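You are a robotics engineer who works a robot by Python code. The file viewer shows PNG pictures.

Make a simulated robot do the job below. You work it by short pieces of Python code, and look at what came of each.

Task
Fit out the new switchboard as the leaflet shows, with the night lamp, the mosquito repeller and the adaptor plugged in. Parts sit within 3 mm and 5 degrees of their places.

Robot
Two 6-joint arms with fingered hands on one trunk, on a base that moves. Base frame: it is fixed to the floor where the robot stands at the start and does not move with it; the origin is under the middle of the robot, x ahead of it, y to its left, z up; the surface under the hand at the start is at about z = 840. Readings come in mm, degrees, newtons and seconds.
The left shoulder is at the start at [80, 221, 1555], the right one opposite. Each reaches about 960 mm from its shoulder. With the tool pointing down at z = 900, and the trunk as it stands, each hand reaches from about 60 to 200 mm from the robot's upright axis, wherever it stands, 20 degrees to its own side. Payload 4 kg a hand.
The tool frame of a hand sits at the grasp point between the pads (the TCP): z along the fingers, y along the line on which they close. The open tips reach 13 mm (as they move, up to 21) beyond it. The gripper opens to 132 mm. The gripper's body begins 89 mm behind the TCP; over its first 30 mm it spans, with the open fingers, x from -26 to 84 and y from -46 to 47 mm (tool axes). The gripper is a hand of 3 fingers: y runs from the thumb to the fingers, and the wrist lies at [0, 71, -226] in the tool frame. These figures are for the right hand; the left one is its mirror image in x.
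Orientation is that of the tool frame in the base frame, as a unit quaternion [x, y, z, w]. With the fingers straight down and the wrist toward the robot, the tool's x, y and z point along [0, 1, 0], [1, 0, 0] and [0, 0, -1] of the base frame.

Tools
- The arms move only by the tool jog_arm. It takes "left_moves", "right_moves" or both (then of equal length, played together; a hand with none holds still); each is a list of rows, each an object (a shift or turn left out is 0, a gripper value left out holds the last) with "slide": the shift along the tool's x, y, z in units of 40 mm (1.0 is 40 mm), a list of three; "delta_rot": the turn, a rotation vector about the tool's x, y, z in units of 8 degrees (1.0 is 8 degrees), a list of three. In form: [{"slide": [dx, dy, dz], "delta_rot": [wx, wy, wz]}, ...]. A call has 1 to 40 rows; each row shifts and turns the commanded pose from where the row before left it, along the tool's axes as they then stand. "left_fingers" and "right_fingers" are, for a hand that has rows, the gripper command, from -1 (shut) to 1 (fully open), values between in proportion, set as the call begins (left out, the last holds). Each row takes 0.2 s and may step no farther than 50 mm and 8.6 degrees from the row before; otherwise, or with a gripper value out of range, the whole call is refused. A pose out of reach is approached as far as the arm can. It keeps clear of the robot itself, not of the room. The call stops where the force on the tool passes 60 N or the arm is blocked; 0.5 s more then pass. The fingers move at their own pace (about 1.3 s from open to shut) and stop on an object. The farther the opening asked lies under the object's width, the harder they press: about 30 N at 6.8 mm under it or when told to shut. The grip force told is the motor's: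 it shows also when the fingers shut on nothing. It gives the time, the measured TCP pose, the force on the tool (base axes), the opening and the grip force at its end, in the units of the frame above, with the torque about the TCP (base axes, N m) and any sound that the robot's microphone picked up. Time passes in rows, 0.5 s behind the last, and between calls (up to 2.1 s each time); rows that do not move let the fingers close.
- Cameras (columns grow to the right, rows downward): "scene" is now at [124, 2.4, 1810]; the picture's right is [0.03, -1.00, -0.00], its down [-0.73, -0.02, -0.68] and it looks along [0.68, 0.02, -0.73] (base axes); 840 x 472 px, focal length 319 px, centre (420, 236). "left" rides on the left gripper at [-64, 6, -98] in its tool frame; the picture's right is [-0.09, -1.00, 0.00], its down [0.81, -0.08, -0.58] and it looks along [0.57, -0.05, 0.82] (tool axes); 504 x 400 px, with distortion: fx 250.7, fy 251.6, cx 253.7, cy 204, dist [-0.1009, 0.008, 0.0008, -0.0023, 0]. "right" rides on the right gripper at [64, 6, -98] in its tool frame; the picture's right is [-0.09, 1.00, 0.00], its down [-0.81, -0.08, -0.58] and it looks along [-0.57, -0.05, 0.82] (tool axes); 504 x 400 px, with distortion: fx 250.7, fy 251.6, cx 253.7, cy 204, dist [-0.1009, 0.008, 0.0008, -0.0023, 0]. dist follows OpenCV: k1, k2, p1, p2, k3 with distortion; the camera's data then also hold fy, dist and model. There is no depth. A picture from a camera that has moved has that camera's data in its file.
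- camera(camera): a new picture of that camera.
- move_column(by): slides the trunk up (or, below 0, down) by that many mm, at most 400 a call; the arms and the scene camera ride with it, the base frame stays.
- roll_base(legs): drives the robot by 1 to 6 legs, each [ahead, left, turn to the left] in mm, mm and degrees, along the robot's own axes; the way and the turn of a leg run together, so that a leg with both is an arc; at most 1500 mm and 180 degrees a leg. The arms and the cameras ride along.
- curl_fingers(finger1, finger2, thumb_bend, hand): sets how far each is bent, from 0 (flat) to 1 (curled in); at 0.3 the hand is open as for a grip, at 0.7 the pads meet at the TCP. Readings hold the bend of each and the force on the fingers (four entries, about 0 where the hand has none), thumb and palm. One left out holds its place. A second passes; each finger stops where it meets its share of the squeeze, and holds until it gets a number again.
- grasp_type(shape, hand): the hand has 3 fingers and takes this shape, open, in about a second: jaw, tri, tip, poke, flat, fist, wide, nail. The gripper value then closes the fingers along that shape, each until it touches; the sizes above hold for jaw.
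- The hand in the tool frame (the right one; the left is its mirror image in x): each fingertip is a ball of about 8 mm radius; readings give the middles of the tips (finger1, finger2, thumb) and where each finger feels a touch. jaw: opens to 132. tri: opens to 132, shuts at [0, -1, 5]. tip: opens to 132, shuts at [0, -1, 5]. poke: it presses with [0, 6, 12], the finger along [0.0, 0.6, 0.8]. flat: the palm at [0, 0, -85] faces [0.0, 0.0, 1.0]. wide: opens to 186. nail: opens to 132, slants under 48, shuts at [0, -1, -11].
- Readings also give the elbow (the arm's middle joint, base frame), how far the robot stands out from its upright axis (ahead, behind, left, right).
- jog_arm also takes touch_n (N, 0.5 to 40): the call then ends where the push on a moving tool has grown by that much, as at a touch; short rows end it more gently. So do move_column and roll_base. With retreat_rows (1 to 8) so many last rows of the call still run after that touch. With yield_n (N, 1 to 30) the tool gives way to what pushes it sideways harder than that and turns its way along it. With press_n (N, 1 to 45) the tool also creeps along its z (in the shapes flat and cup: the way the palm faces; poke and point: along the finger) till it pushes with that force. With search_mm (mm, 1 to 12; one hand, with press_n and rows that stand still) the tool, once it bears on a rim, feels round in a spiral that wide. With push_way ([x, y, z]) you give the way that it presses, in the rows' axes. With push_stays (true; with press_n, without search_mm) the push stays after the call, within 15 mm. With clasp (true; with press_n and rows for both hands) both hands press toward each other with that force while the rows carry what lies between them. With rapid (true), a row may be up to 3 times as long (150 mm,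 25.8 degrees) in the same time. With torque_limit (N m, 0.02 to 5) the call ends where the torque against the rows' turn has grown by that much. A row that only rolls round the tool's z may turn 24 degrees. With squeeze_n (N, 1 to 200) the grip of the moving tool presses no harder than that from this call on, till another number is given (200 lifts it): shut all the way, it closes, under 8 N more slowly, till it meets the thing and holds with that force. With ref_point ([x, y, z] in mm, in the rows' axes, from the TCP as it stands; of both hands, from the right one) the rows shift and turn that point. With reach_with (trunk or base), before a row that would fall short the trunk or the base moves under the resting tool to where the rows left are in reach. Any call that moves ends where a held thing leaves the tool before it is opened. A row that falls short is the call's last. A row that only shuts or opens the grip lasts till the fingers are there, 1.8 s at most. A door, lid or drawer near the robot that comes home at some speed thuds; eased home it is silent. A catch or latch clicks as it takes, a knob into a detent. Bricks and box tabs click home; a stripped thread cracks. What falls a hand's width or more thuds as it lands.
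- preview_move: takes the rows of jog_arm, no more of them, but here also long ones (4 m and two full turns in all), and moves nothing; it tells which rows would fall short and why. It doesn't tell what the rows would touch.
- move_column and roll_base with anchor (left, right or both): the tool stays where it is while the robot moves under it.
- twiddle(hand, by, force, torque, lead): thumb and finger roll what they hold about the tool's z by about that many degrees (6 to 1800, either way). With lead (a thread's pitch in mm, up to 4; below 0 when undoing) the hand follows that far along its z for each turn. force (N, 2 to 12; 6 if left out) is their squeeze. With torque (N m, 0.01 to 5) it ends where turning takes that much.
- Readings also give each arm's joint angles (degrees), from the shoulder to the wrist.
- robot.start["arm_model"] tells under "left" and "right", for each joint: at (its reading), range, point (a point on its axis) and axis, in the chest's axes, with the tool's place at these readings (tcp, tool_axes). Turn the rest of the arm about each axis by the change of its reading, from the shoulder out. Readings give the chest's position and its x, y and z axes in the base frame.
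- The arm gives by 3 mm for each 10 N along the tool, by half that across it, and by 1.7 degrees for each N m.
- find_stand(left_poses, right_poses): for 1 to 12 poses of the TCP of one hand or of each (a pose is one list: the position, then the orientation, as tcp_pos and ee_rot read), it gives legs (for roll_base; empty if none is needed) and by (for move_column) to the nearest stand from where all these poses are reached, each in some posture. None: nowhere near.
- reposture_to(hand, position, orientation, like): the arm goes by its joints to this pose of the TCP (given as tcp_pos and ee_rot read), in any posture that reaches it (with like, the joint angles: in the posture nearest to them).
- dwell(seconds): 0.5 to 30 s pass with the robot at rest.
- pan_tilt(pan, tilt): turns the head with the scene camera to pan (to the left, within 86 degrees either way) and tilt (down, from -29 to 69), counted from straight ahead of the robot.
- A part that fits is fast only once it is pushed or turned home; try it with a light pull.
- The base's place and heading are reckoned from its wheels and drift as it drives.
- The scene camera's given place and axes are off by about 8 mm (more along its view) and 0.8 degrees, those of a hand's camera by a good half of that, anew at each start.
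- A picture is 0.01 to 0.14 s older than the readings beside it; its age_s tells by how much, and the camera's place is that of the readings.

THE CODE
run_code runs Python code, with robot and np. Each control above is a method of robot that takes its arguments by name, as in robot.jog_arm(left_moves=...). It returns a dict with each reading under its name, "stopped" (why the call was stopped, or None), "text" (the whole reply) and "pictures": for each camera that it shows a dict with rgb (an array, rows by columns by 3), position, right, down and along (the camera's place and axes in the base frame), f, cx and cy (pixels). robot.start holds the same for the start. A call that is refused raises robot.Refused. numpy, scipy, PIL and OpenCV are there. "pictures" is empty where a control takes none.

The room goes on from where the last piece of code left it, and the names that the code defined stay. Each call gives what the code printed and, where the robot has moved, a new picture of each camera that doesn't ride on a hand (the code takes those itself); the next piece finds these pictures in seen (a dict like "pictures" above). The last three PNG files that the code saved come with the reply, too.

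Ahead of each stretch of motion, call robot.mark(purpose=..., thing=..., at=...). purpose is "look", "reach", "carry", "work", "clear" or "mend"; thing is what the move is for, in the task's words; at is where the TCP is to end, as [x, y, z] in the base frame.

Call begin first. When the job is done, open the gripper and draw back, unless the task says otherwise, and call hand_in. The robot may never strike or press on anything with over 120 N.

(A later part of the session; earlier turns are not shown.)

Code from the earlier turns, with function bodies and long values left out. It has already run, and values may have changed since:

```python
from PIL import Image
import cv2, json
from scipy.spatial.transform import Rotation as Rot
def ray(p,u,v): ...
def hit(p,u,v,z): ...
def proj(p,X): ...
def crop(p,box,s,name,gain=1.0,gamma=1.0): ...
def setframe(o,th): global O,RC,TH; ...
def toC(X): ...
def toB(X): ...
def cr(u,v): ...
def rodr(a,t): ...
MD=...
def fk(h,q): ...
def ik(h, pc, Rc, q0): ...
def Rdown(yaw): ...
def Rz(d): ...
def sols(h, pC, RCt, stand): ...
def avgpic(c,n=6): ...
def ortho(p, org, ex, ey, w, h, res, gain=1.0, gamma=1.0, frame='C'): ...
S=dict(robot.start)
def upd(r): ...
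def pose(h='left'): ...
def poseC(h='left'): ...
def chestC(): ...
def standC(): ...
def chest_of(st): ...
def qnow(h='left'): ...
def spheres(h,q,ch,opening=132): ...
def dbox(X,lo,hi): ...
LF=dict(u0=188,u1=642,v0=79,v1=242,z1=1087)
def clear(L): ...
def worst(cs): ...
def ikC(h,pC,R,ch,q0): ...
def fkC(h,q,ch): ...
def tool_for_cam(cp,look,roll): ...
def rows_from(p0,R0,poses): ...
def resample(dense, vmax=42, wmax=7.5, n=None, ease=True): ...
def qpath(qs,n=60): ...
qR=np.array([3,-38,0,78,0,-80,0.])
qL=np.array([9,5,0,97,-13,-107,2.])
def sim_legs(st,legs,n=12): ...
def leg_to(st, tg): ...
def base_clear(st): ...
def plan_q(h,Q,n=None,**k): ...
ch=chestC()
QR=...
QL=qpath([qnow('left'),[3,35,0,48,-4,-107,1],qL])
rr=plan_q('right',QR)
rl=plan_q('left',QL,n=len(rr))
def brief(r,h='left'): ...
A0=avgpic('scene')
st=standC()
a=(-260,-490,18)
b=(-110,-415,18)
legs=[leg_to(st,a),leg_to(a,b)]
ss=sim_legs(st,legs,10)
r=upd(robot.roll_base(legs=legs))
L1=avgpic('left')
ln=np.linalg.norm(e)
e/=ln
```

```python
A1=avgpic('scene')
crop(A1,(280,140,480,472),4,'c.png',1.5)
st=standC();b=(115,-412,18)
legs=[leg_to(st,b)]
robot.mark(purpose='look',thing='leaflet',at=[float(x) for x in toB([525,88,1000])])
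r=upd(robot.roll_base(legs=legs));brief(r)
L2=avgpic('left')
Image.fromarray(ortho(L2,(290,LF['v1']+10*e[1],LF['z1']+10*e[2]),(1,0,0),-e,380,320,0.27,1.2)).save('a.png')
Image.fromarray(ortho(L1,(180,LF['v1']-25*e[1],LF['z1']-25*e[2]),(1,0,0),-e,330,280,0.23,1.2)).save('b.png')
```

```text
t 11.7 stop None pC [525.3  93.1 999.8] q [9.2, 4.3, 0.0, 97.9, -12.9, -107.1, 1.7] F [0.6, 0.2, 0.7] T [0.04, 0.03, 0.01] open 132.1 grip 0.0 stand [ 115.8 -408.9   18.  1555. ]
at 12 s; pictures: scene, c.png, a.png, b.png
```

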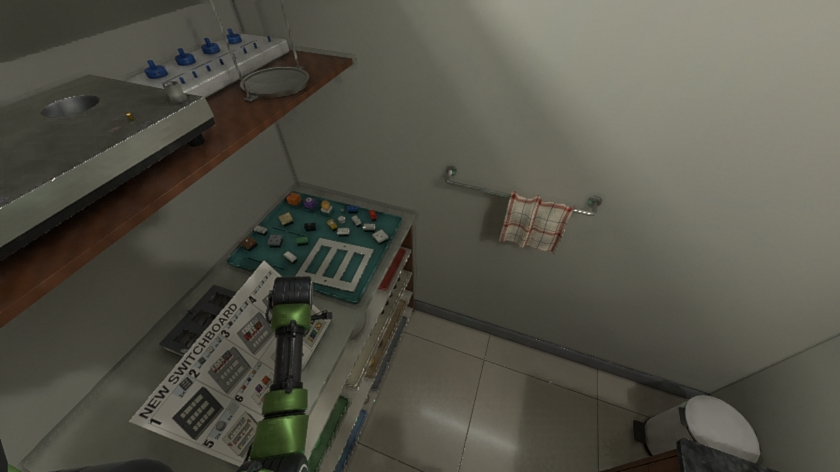

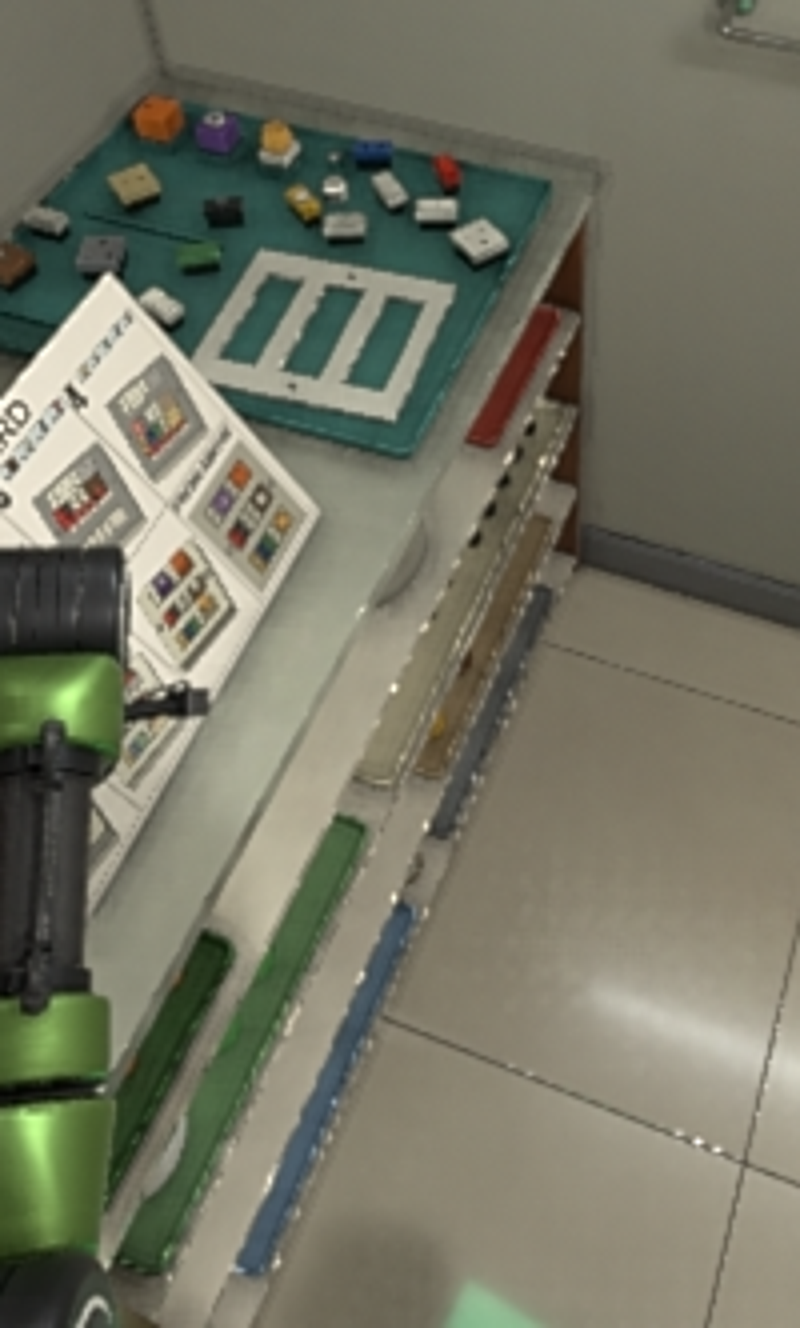

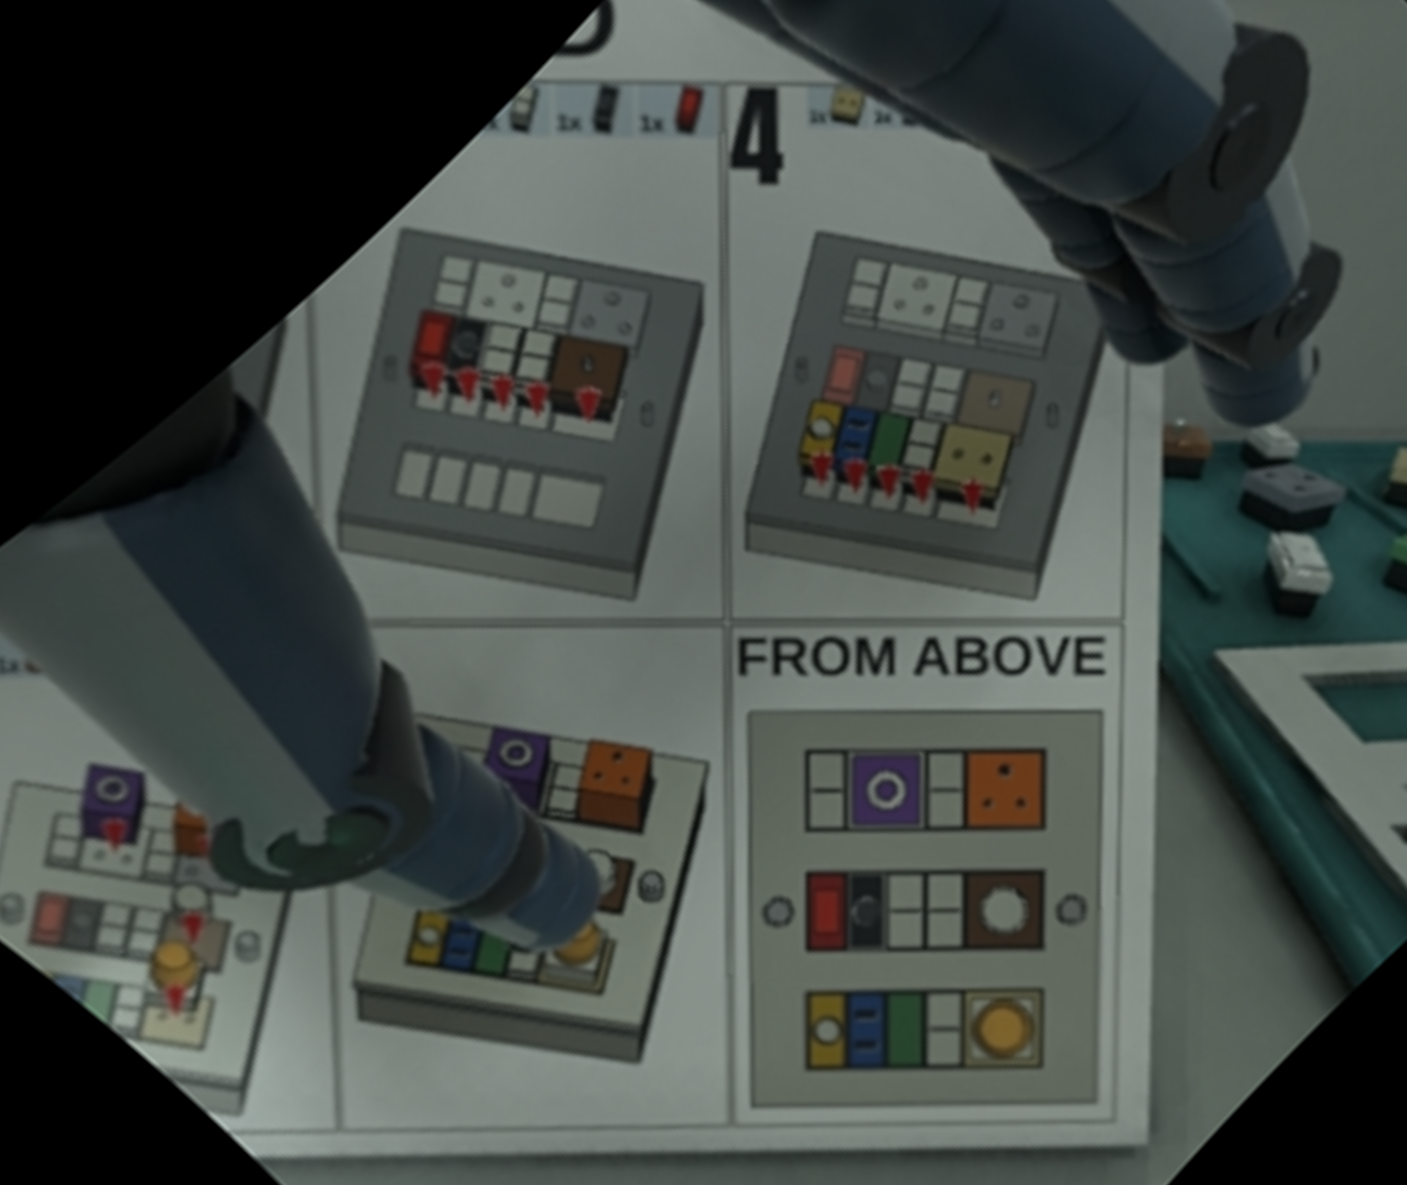

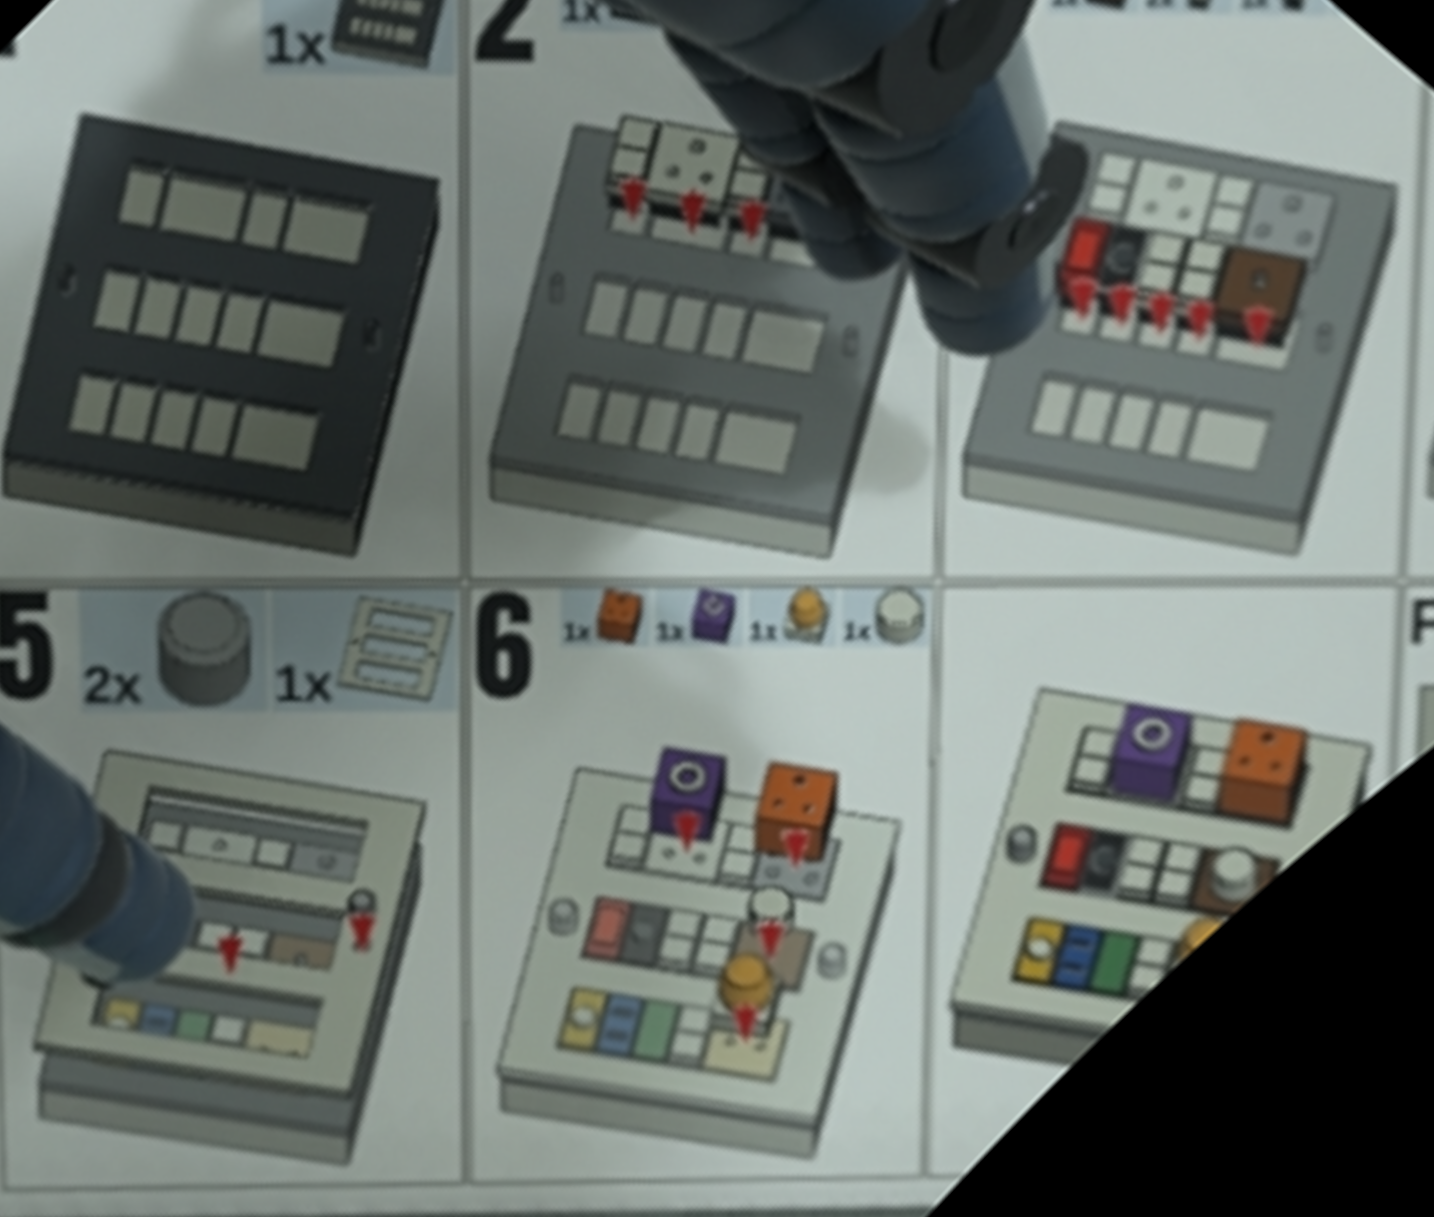

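```python
def ik_fast(pC,R,st,h='left'):
    # analytic-ish: seed from geometry, wrist solution with j6<0
    ch=chest_of(st);pc=ch[1].T@(np.array(pC,float)-ch[0]);Rc=ch[1].T@R
    w=pc+Rc@[0,70.5,-226];d=w-[73.8,220.9,0.4]
    D=np.linalg.norm(d)
    if D>716: return None
    j1=np.degrees(np.arctan2(d[1],d[0]));a,b=376.8,344.2
    al=np.degrees(np.arccos((a*a+D*D-b*b)/(2*a*D)));be=180-np.degrees(np.arccos((a*a+b*b-D*D)/(2*a*b)))
    j2=np.degrees(np.arctan2(np.hypot(d[0],d[1]),-d[2]))-al-6.0;j4=be+12.1
    q=np.array([j1,j2,0,j4,0,0,0.])
    _,R0,_,ax=fk(h,q)
    Bm=np.c_[np.cross(ax[5],ax[4]),ax[5],ax[4]]
    M=Bm.T@(Rc@R0.T)@Bm
    e=Rot.from_matrix(M).as_euler('ZYZ',degrees=True)
    q[4]=(e[0]+360)%360-180;q[5]=-e[1];q[6]=(e[2]+360)%360-180
    return q
def margin(q):
    rg=MD['left']['rg'];i=[0,1,3,4,5,6]
    return float(np.minimum(q[i]-rg[i,0],rg[i,1]-q[i]).min())
st=(650,-340,18,1400);q=ik_fast((477,415,880),Rdown(0),st);print(q,fkC('left',q,chest_of(st)))
def vr_for(hd,m=35): return -(190*abs(np.sin(np.radians(hd)))+150*np.cos(np.radians(hd))+100+m)
for hd in (8,18):
  for yaw in (0,180):
    print('heading',hd,'yaw',yaw,vr_for(hd))
    for ur in range(350,851,50):
        row=[]
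        for z in range(1300,1590,40):
            st=(ur,vr_for(hd),hd,z);ok=[]
            for pt in [(405,358,880),(405,472,880),(549,358,880),(549,472,880)]:
                q=ik_fast(pt,Rdown(yaw),st)
                if q is None or margin(q)<2: ok.append('  -');continue
                ok.append('%3d'%clear(spheres('left',q,chest_of(st),60))['leaf'][0])
            row.append(''.join(ok))
        print(ur,' |'.join(row))
```

```text
[  83.7   24.3    0.    77.   -39.   -91.3 -106.2] (array([478.1, 414.2, 878.4]), array([[-0.,  1.,  0.],
       [ 1.,  0., -0.],
       [-0.,  0., -1.]]))
heading 8 yaw 0 -309.98309949364796
350   -  -  -  - |  --22  -  - |-39-30  --31 |-33-48  --25 |-35-23-25  5 |-23  9-13 51 | -9 49  1  - |  7  - 18  -
400   --47  -  - |-49-21  -  - |-40-30  --30 |-34-48  --37 |-37-26-29 -9 |-24  6-18 27 |-10 44 -4  - |  6  - 12  -
450   --47  -  - |-49-21  --22 |-40-30  --30 |-34-48-32-45 |-37-26-33-19 |-24  6-21 15 |-10 44 -7 60 |  6  -  9  -
500 -44-47  --47 |-48-21  --22 |-39-30-39-30 |-33-48-33-48 |-36-24-35-24 |-24  8-23  9 | -9 48 -9 48 |  6  -  7  -
550 -46-47  --47 |-47-22-49-21 |-38-30-40-30 |-32-46-34-48 |-34-19-37-26 |-22 15-24  6 | -8 59-10 44 |  8  -  6  -
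600 -47-46-44-47 |-45-22-49-21 |-38-30-40-30 |-34-38-34-48 |-30-10-37-26 |-19 26-24  6 | -5  --10 44 | 11  -  6  -
650   --44-37-39 |  --21-41-16 |  --31-36-27 |  --26-33-36 |  -  4-36-21 |  - 50-23 10 |  -  - -9 49 |  -  -  6  -
700   -  --21-17 |  -  --24 -1 |  -  --21-12 |  -  --26-15 |  -  --26 -5 |  -  --18 23 |  -  - -6 64 |  -  -  9  -
750   -  - -8  8 |  -  - -8 12 |  -  --11  5 |  -  --15  4 |  -  --14 16 |  -  - -8 41 |  -  -  2  - |  -  - 16  -
800   -  -  - 33 |  -  -  - 26 |  -  -  - 22 |  -  -  - 24 |  -  -  - 37 |  -  -  -  - |  -  -  -  - |  -  -  -  -
850   -  -  -  - |  -  -  -  - |  -  -  -  - |  -  -  -  - |  -  -  -  - |  -  -  -  - |  -  -  -  - |  -  -  -  -
heading 8 yaw 180 -309.98309949364796
350   --47-45-47 |  --21-48-22 |-40-30-39-30 |-33-48-33-47 |-36-25-35-23 |-24  8-23 10 | -9 47 -9 50 |  6  -  7  -
400   -  --44-47 |  --22-49-21 |  --30-40-30 |-32-47-33-48 |-34-20-37-26 |-23 13-24  6 | -8 57-10 44 |  7  -  6  -
450   -  -  --47 |  --22-49-21 |  --30-40-30 |-34-39-34-48 |-31-12-37-26 |-20 24-24  6 | -6  --10 44 | 11  -  5  -
500   -  -  --47 |  -  -  --21 |  --30-39-30 |  --28-33-48 |  -  1-36-24 |  - 44-24  8 |  -  - -9 48 |  -  -  6  -
550   -  -  -  - |  -  -  --22 |  -  -  --30 |  -  --32-46 |  -  --34-20 |  -  --22 14 |  -  - -8 58 |  -  -  8  -
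600   -  -  -  - |  -  -  --22 |  -  -  --30 |  -  -  --38 |  -  --31-11 |  -  --19 26 |  -  - -5  - |  -  - 11  -
650   -  -  -  - |  -  -  -  - |  -  -  --31 |  -  -  --27 |  -  -  -  3 |  -  -  - 48 |  -  -  -  - |  -  -  -  -
700   -  -  -  - |  -  -  -  - |  -  -  -  - |  -  -  -  - |  -  -  -  - |  -  -  -  - |  -  -  -  - |  -  -  -  -
750   -  -  -  - |  -  -  -  - |  -  -  -  - |  -  -  -  - |  -  -  -  - |  -  -  -  - |  -  -  -  - |  -  -  -  -
800   -  -  -  - |  -  -  -  - |  -  -  -  - |  -  -  -  - |  -  -  -  - |  -  -  -  - |  -  -  -  - |  -  -  -  -
850   -  -  -  - |  -  -  -  - |  -  -  -  - |  -  -  -  - |  -  -  -  - |  -  -  -  - |  -  -  -  - |  -  -  -  -
heading 18 yaw 0 -336.371706375513
350   --35  -  - |  --20  --26 |  --37  --23 |-33-36  -  7 |-31 -5-22  - |-19 35 -5  - | -4  - 11  - | 12  - 35  -
400   --36  -  - |  --19  --22 |-40-37  --37 |-35-41  --15 |-34-11-24 23 |-21 26-12  - | -6  -  4  - | 10  - 23  -
450   --36  -  - |-46-19  --20 |-39-37  --38 |-35-43-32-28 |-35-14-28  4 |-21 22-16 52 | -7  - -1  - |  9  - 16  -
500 -47-36  --36 |-46-19  --19 |-40-37  --37 |-35-43-34-37 |-35-13-32 -6 |-22 22-19 33 | -7  - -4  - |  9  - 12  -
550 -47-36  --36 |-47-19  --19 |-40-37-40-37 |-34-41-35-42 |-34-10-34-11 |-21 27-21 25 | -6  - -6  - | 10  - 10  -
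600 -46-35  --36 |-48-20-46-19 |-40-37-39-37 |-33-34-35-43 |-31 -3-35-14 |-19 38-22 22 | -4  - -7  - | 13  -  9  -
650 -45-33-47-36 |-49-21-46-19 |-39-38-40-37 |-32-24-35-43 |-28  9-35-13 |-16  --21 23 | -1  - -7  - | 17  -  9  -
700 -45-30-36-27 |-48-23-39-17 |-37-34-34-31 |-33 -9-34-32 |-23 33-33 -7 |-11  --21 29 |  5  - -6  - | 25  - 10  -
750 -45-25-22 -8 |-47-27-23 -6 |-37-17-20-13 |-35 19-26-11 |-22  --24  8 | -4  --15 44 | 14  - -2  - |  -  - 14  -
800   --18 -8 16 |  --15 -7  9 |  -  --12  5 |  -  --15 10 |  -  --13 30 |  -  - -6  - |  -  -  6  - |  -  - 22  -
850   -  -  5 29 |  -  -  1 24 |  -  - -3 22 |  -  - -5 31 |  -  - -2 57 |  -  -  5  - |  -  - 16  - |  -  - 30  -
heading 18 yaw 180 -336.371706375513
350   --36-46-35 |-46-19-48-20 |-40-37-41-37 |-35-43-33-35 |-35-14-31 -4 |-22 22-19 36 | -7  - -4  - |  9  - 13  -
400   --36-47-36 |  --19-47-19 |-40-37-40-37 |-34-41-34-41 |-34-11-34-11 |-21 26-21 26 | -6  - -6  - | 10  - 10  -
450   --35-47-36 |  --20-46-19 |  --37-40-37 |-33-36-35-43 |-32 -5-35-13 |-19 35-21 22 | -5  - -7  - | 12  -  9  -
500   -  -  --36 |  --21-46-19 |  --38-40-37 |-32-27-35-43 |-28  6-35-13 |-16  --22 22 | -2  - -7  - | 16  -  9  -
550   -  -  --36 |  --23  --19 |  --36-40-37 |  --12-34-41 |-24 27-34-10 |-12  --21 27 |  4  - -6  - | 23  - 10  -
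600   -  -  -  - |  --27  --20 |  --21  --37 |  - 12-33-35 |-23  --31 -4 | -6  --19 37 | 12  - -4  - | 37  - 12  -
650   -  -  -  - |  --19  --21 |  - 10  --38 |  -  --31-25 |  -  --28  8 |  -  --16  - |  -  - -1  - |  -  - 17  -
700   --10  -  - |  -  -  --23 |  -  -  --35 |  -  -  --10 |  -  --23 31 |  -  --11  - |  -  -  4  - |  -  - 24  -
750   -  -  -  - |  -  -  --27 |  -  -  --18 |  -  -  - 17 |  -  --22  - |  -  - -5  - |  -  - 13  - |  -  -  -  -
800   -  -  -  - |  -  -  --17 |  -  -  -  - |  -  -  -  - |  -  -  -  - |  -  -  -  - |  -  -  -  - |  -  -  -  -
850   -  -  -  - |  -  -  -  - |  -  -  -  - |  -  -  -  - |  -  -  -  - |  -  -  -  - |  -  -  -  - |  -  -  -  -
at 12 s; pictures: none, as the robot has not moved
```

```python
A2=avgpic('scene');St2=dict(S)
st=standC();b=(470,-408,18)
robot.mark(purpose='reach',thing='modules on the mat',at=[float(x) for x in toB([880,93,1000])])
r=upd(robot.roll_base(legs=[leg_to(st,b)]));brief(r)
robot.mark(purpose='look',thing='modules and switchboard',at=[float(x) for x in S['left_tcp_pos']])
r=upd(robot.pan_tilt(pan=62,tilt=47))
A3=avgpic('scene');L3=avgpic('left');St3=dict(S)
Image.fromarray(L3['rgb'].astype(np.uint8)).resize((1260,1000),Image.BICUBIC).rotate(180).save('b.png')
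Image.fromarray(ortho(A3,(300,650,855),(1,0,0),(0,-1,0),950,700,0.7,1.6)).save('c.png')
```

```text
t 14.6 stop None pC [885.8  92.1 999.2] q [9.2, 4.3, 0.0, 97.9, -12.9, -107.1, 1.7] F [-0.7, -0.5, 0.1] T [0.01, 0.02, 0.0] open 132.1 grip 0.2 stand [ 476.7 -404.4   18.  1555. ]
at 16 s; pictures: scene, b.png, c.png
```

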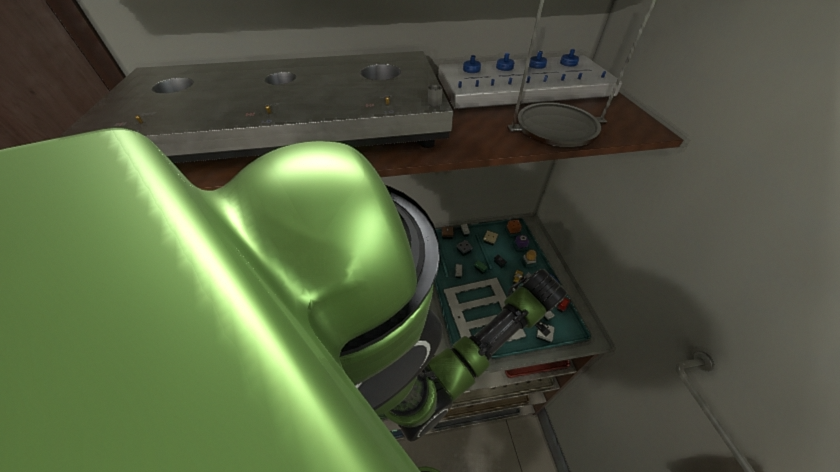

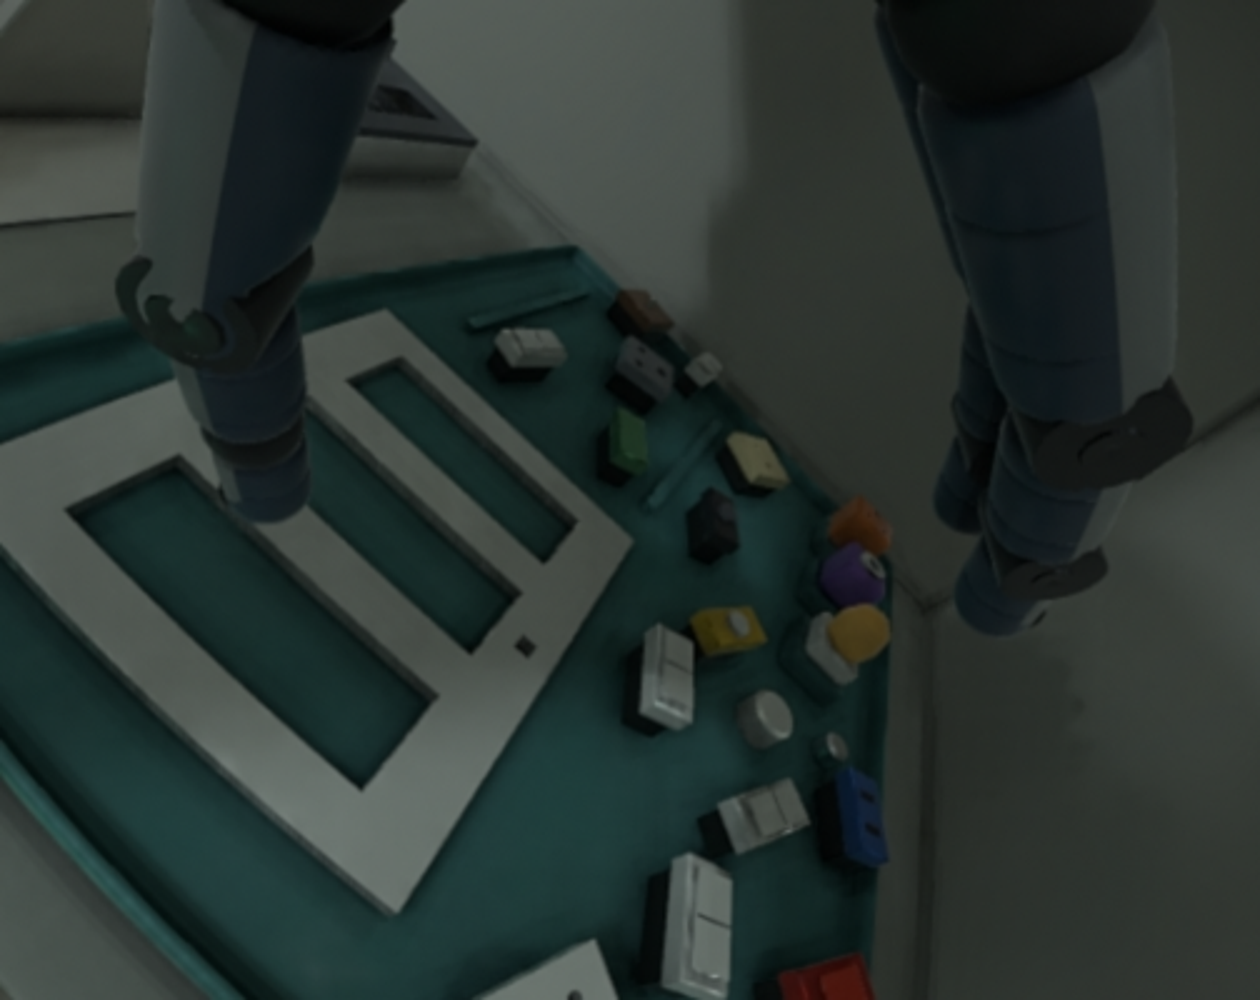

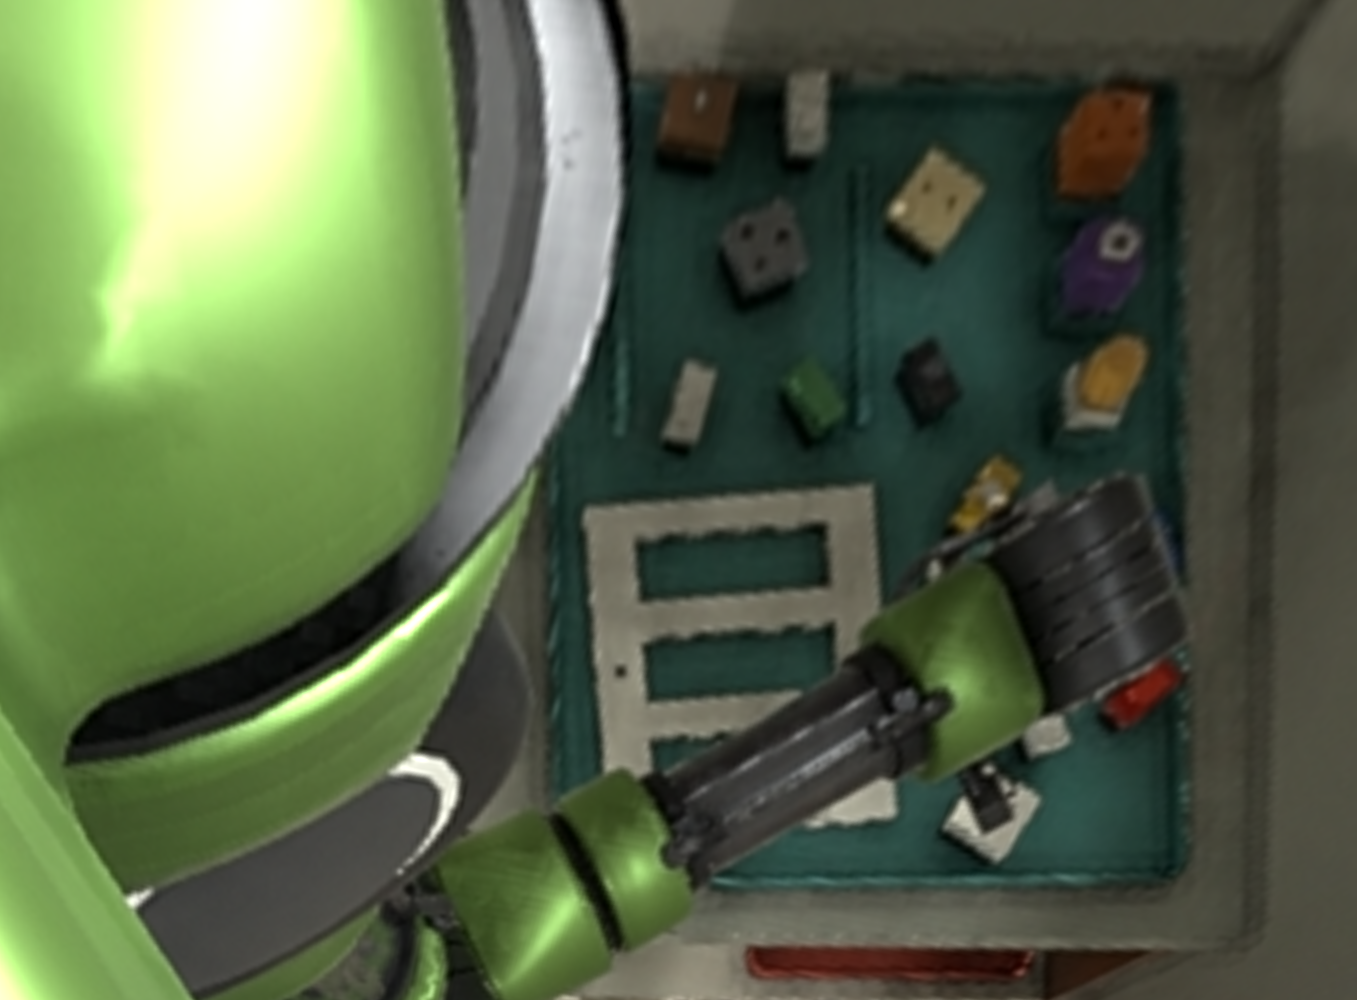

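```python
from PIL import ImageDraw
def tone(a,gain=1.,gamma=1.): return (255*np.clip(a*gain/255,0,1)**gamma).astype(np.uint8)
def patches(items,half=12,s=8,cols=7,name='a.png',gain=None):
    # items: (label,pic,(u,v)); centre cross at (u,v); ticks each 4 px
    W=2*half*s;rows=(len(items)+cols-1)//cols
    im=Image.new('RGB',(cols*(W+4),rows*(W+4)));d=ImageDraw.Draw(im)
    for i,(lb,p,(u,v)) in enumerate(items):
        g=(np.arange(W)+.5)/s-half
        a=cv2.remap(p['rgb'].astype(np.float32),np.float32(u+g[None,:]+0*g[:,None]),np.float32(v+g[:,None]+0*g[None,:]),cv2.INTER_CUBIC)
        lo,hi=np.percentile(a,[0.5,99.5]);a=np.clip((a-lo*.7)/(hi-lo*.7+1e-6),0,1)*255
        x0,y0=(i%cols)*(W+4),(i//cols)*(W+4);im.paste(Image.fromarray(a.astype(np.uint8)),(x0,y0))
        c=W//2
        for k in range(-half+4,half,4):
            d.rectangle([x0+c+k*s-1,y0+c-1,x0+c+k*s,y0+c],fill=(255,0,0));d.rectangle([x0+c-1,y0+c+k*s-1,x0+c,y0+c+k*s],fill=(255,0,0))
        d.ellipse([x0+c-4,y0+c-4,x0+c+3,y0+c+3],outline=(255,0,255));d.text((x0+2,y0+2),lb,fill=(255,255,0))
    im.save(name)
crop(A0,(380,140,620,370),6,'a.png',1.4)
crop(A2,(110,170,430,472),4.5,'b.png',1.5)
crop(A1,(90,140,450,410),4,'c.png',1.5)
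```

```text
at 16 s; pictures: a.png, b.png, c.png
```

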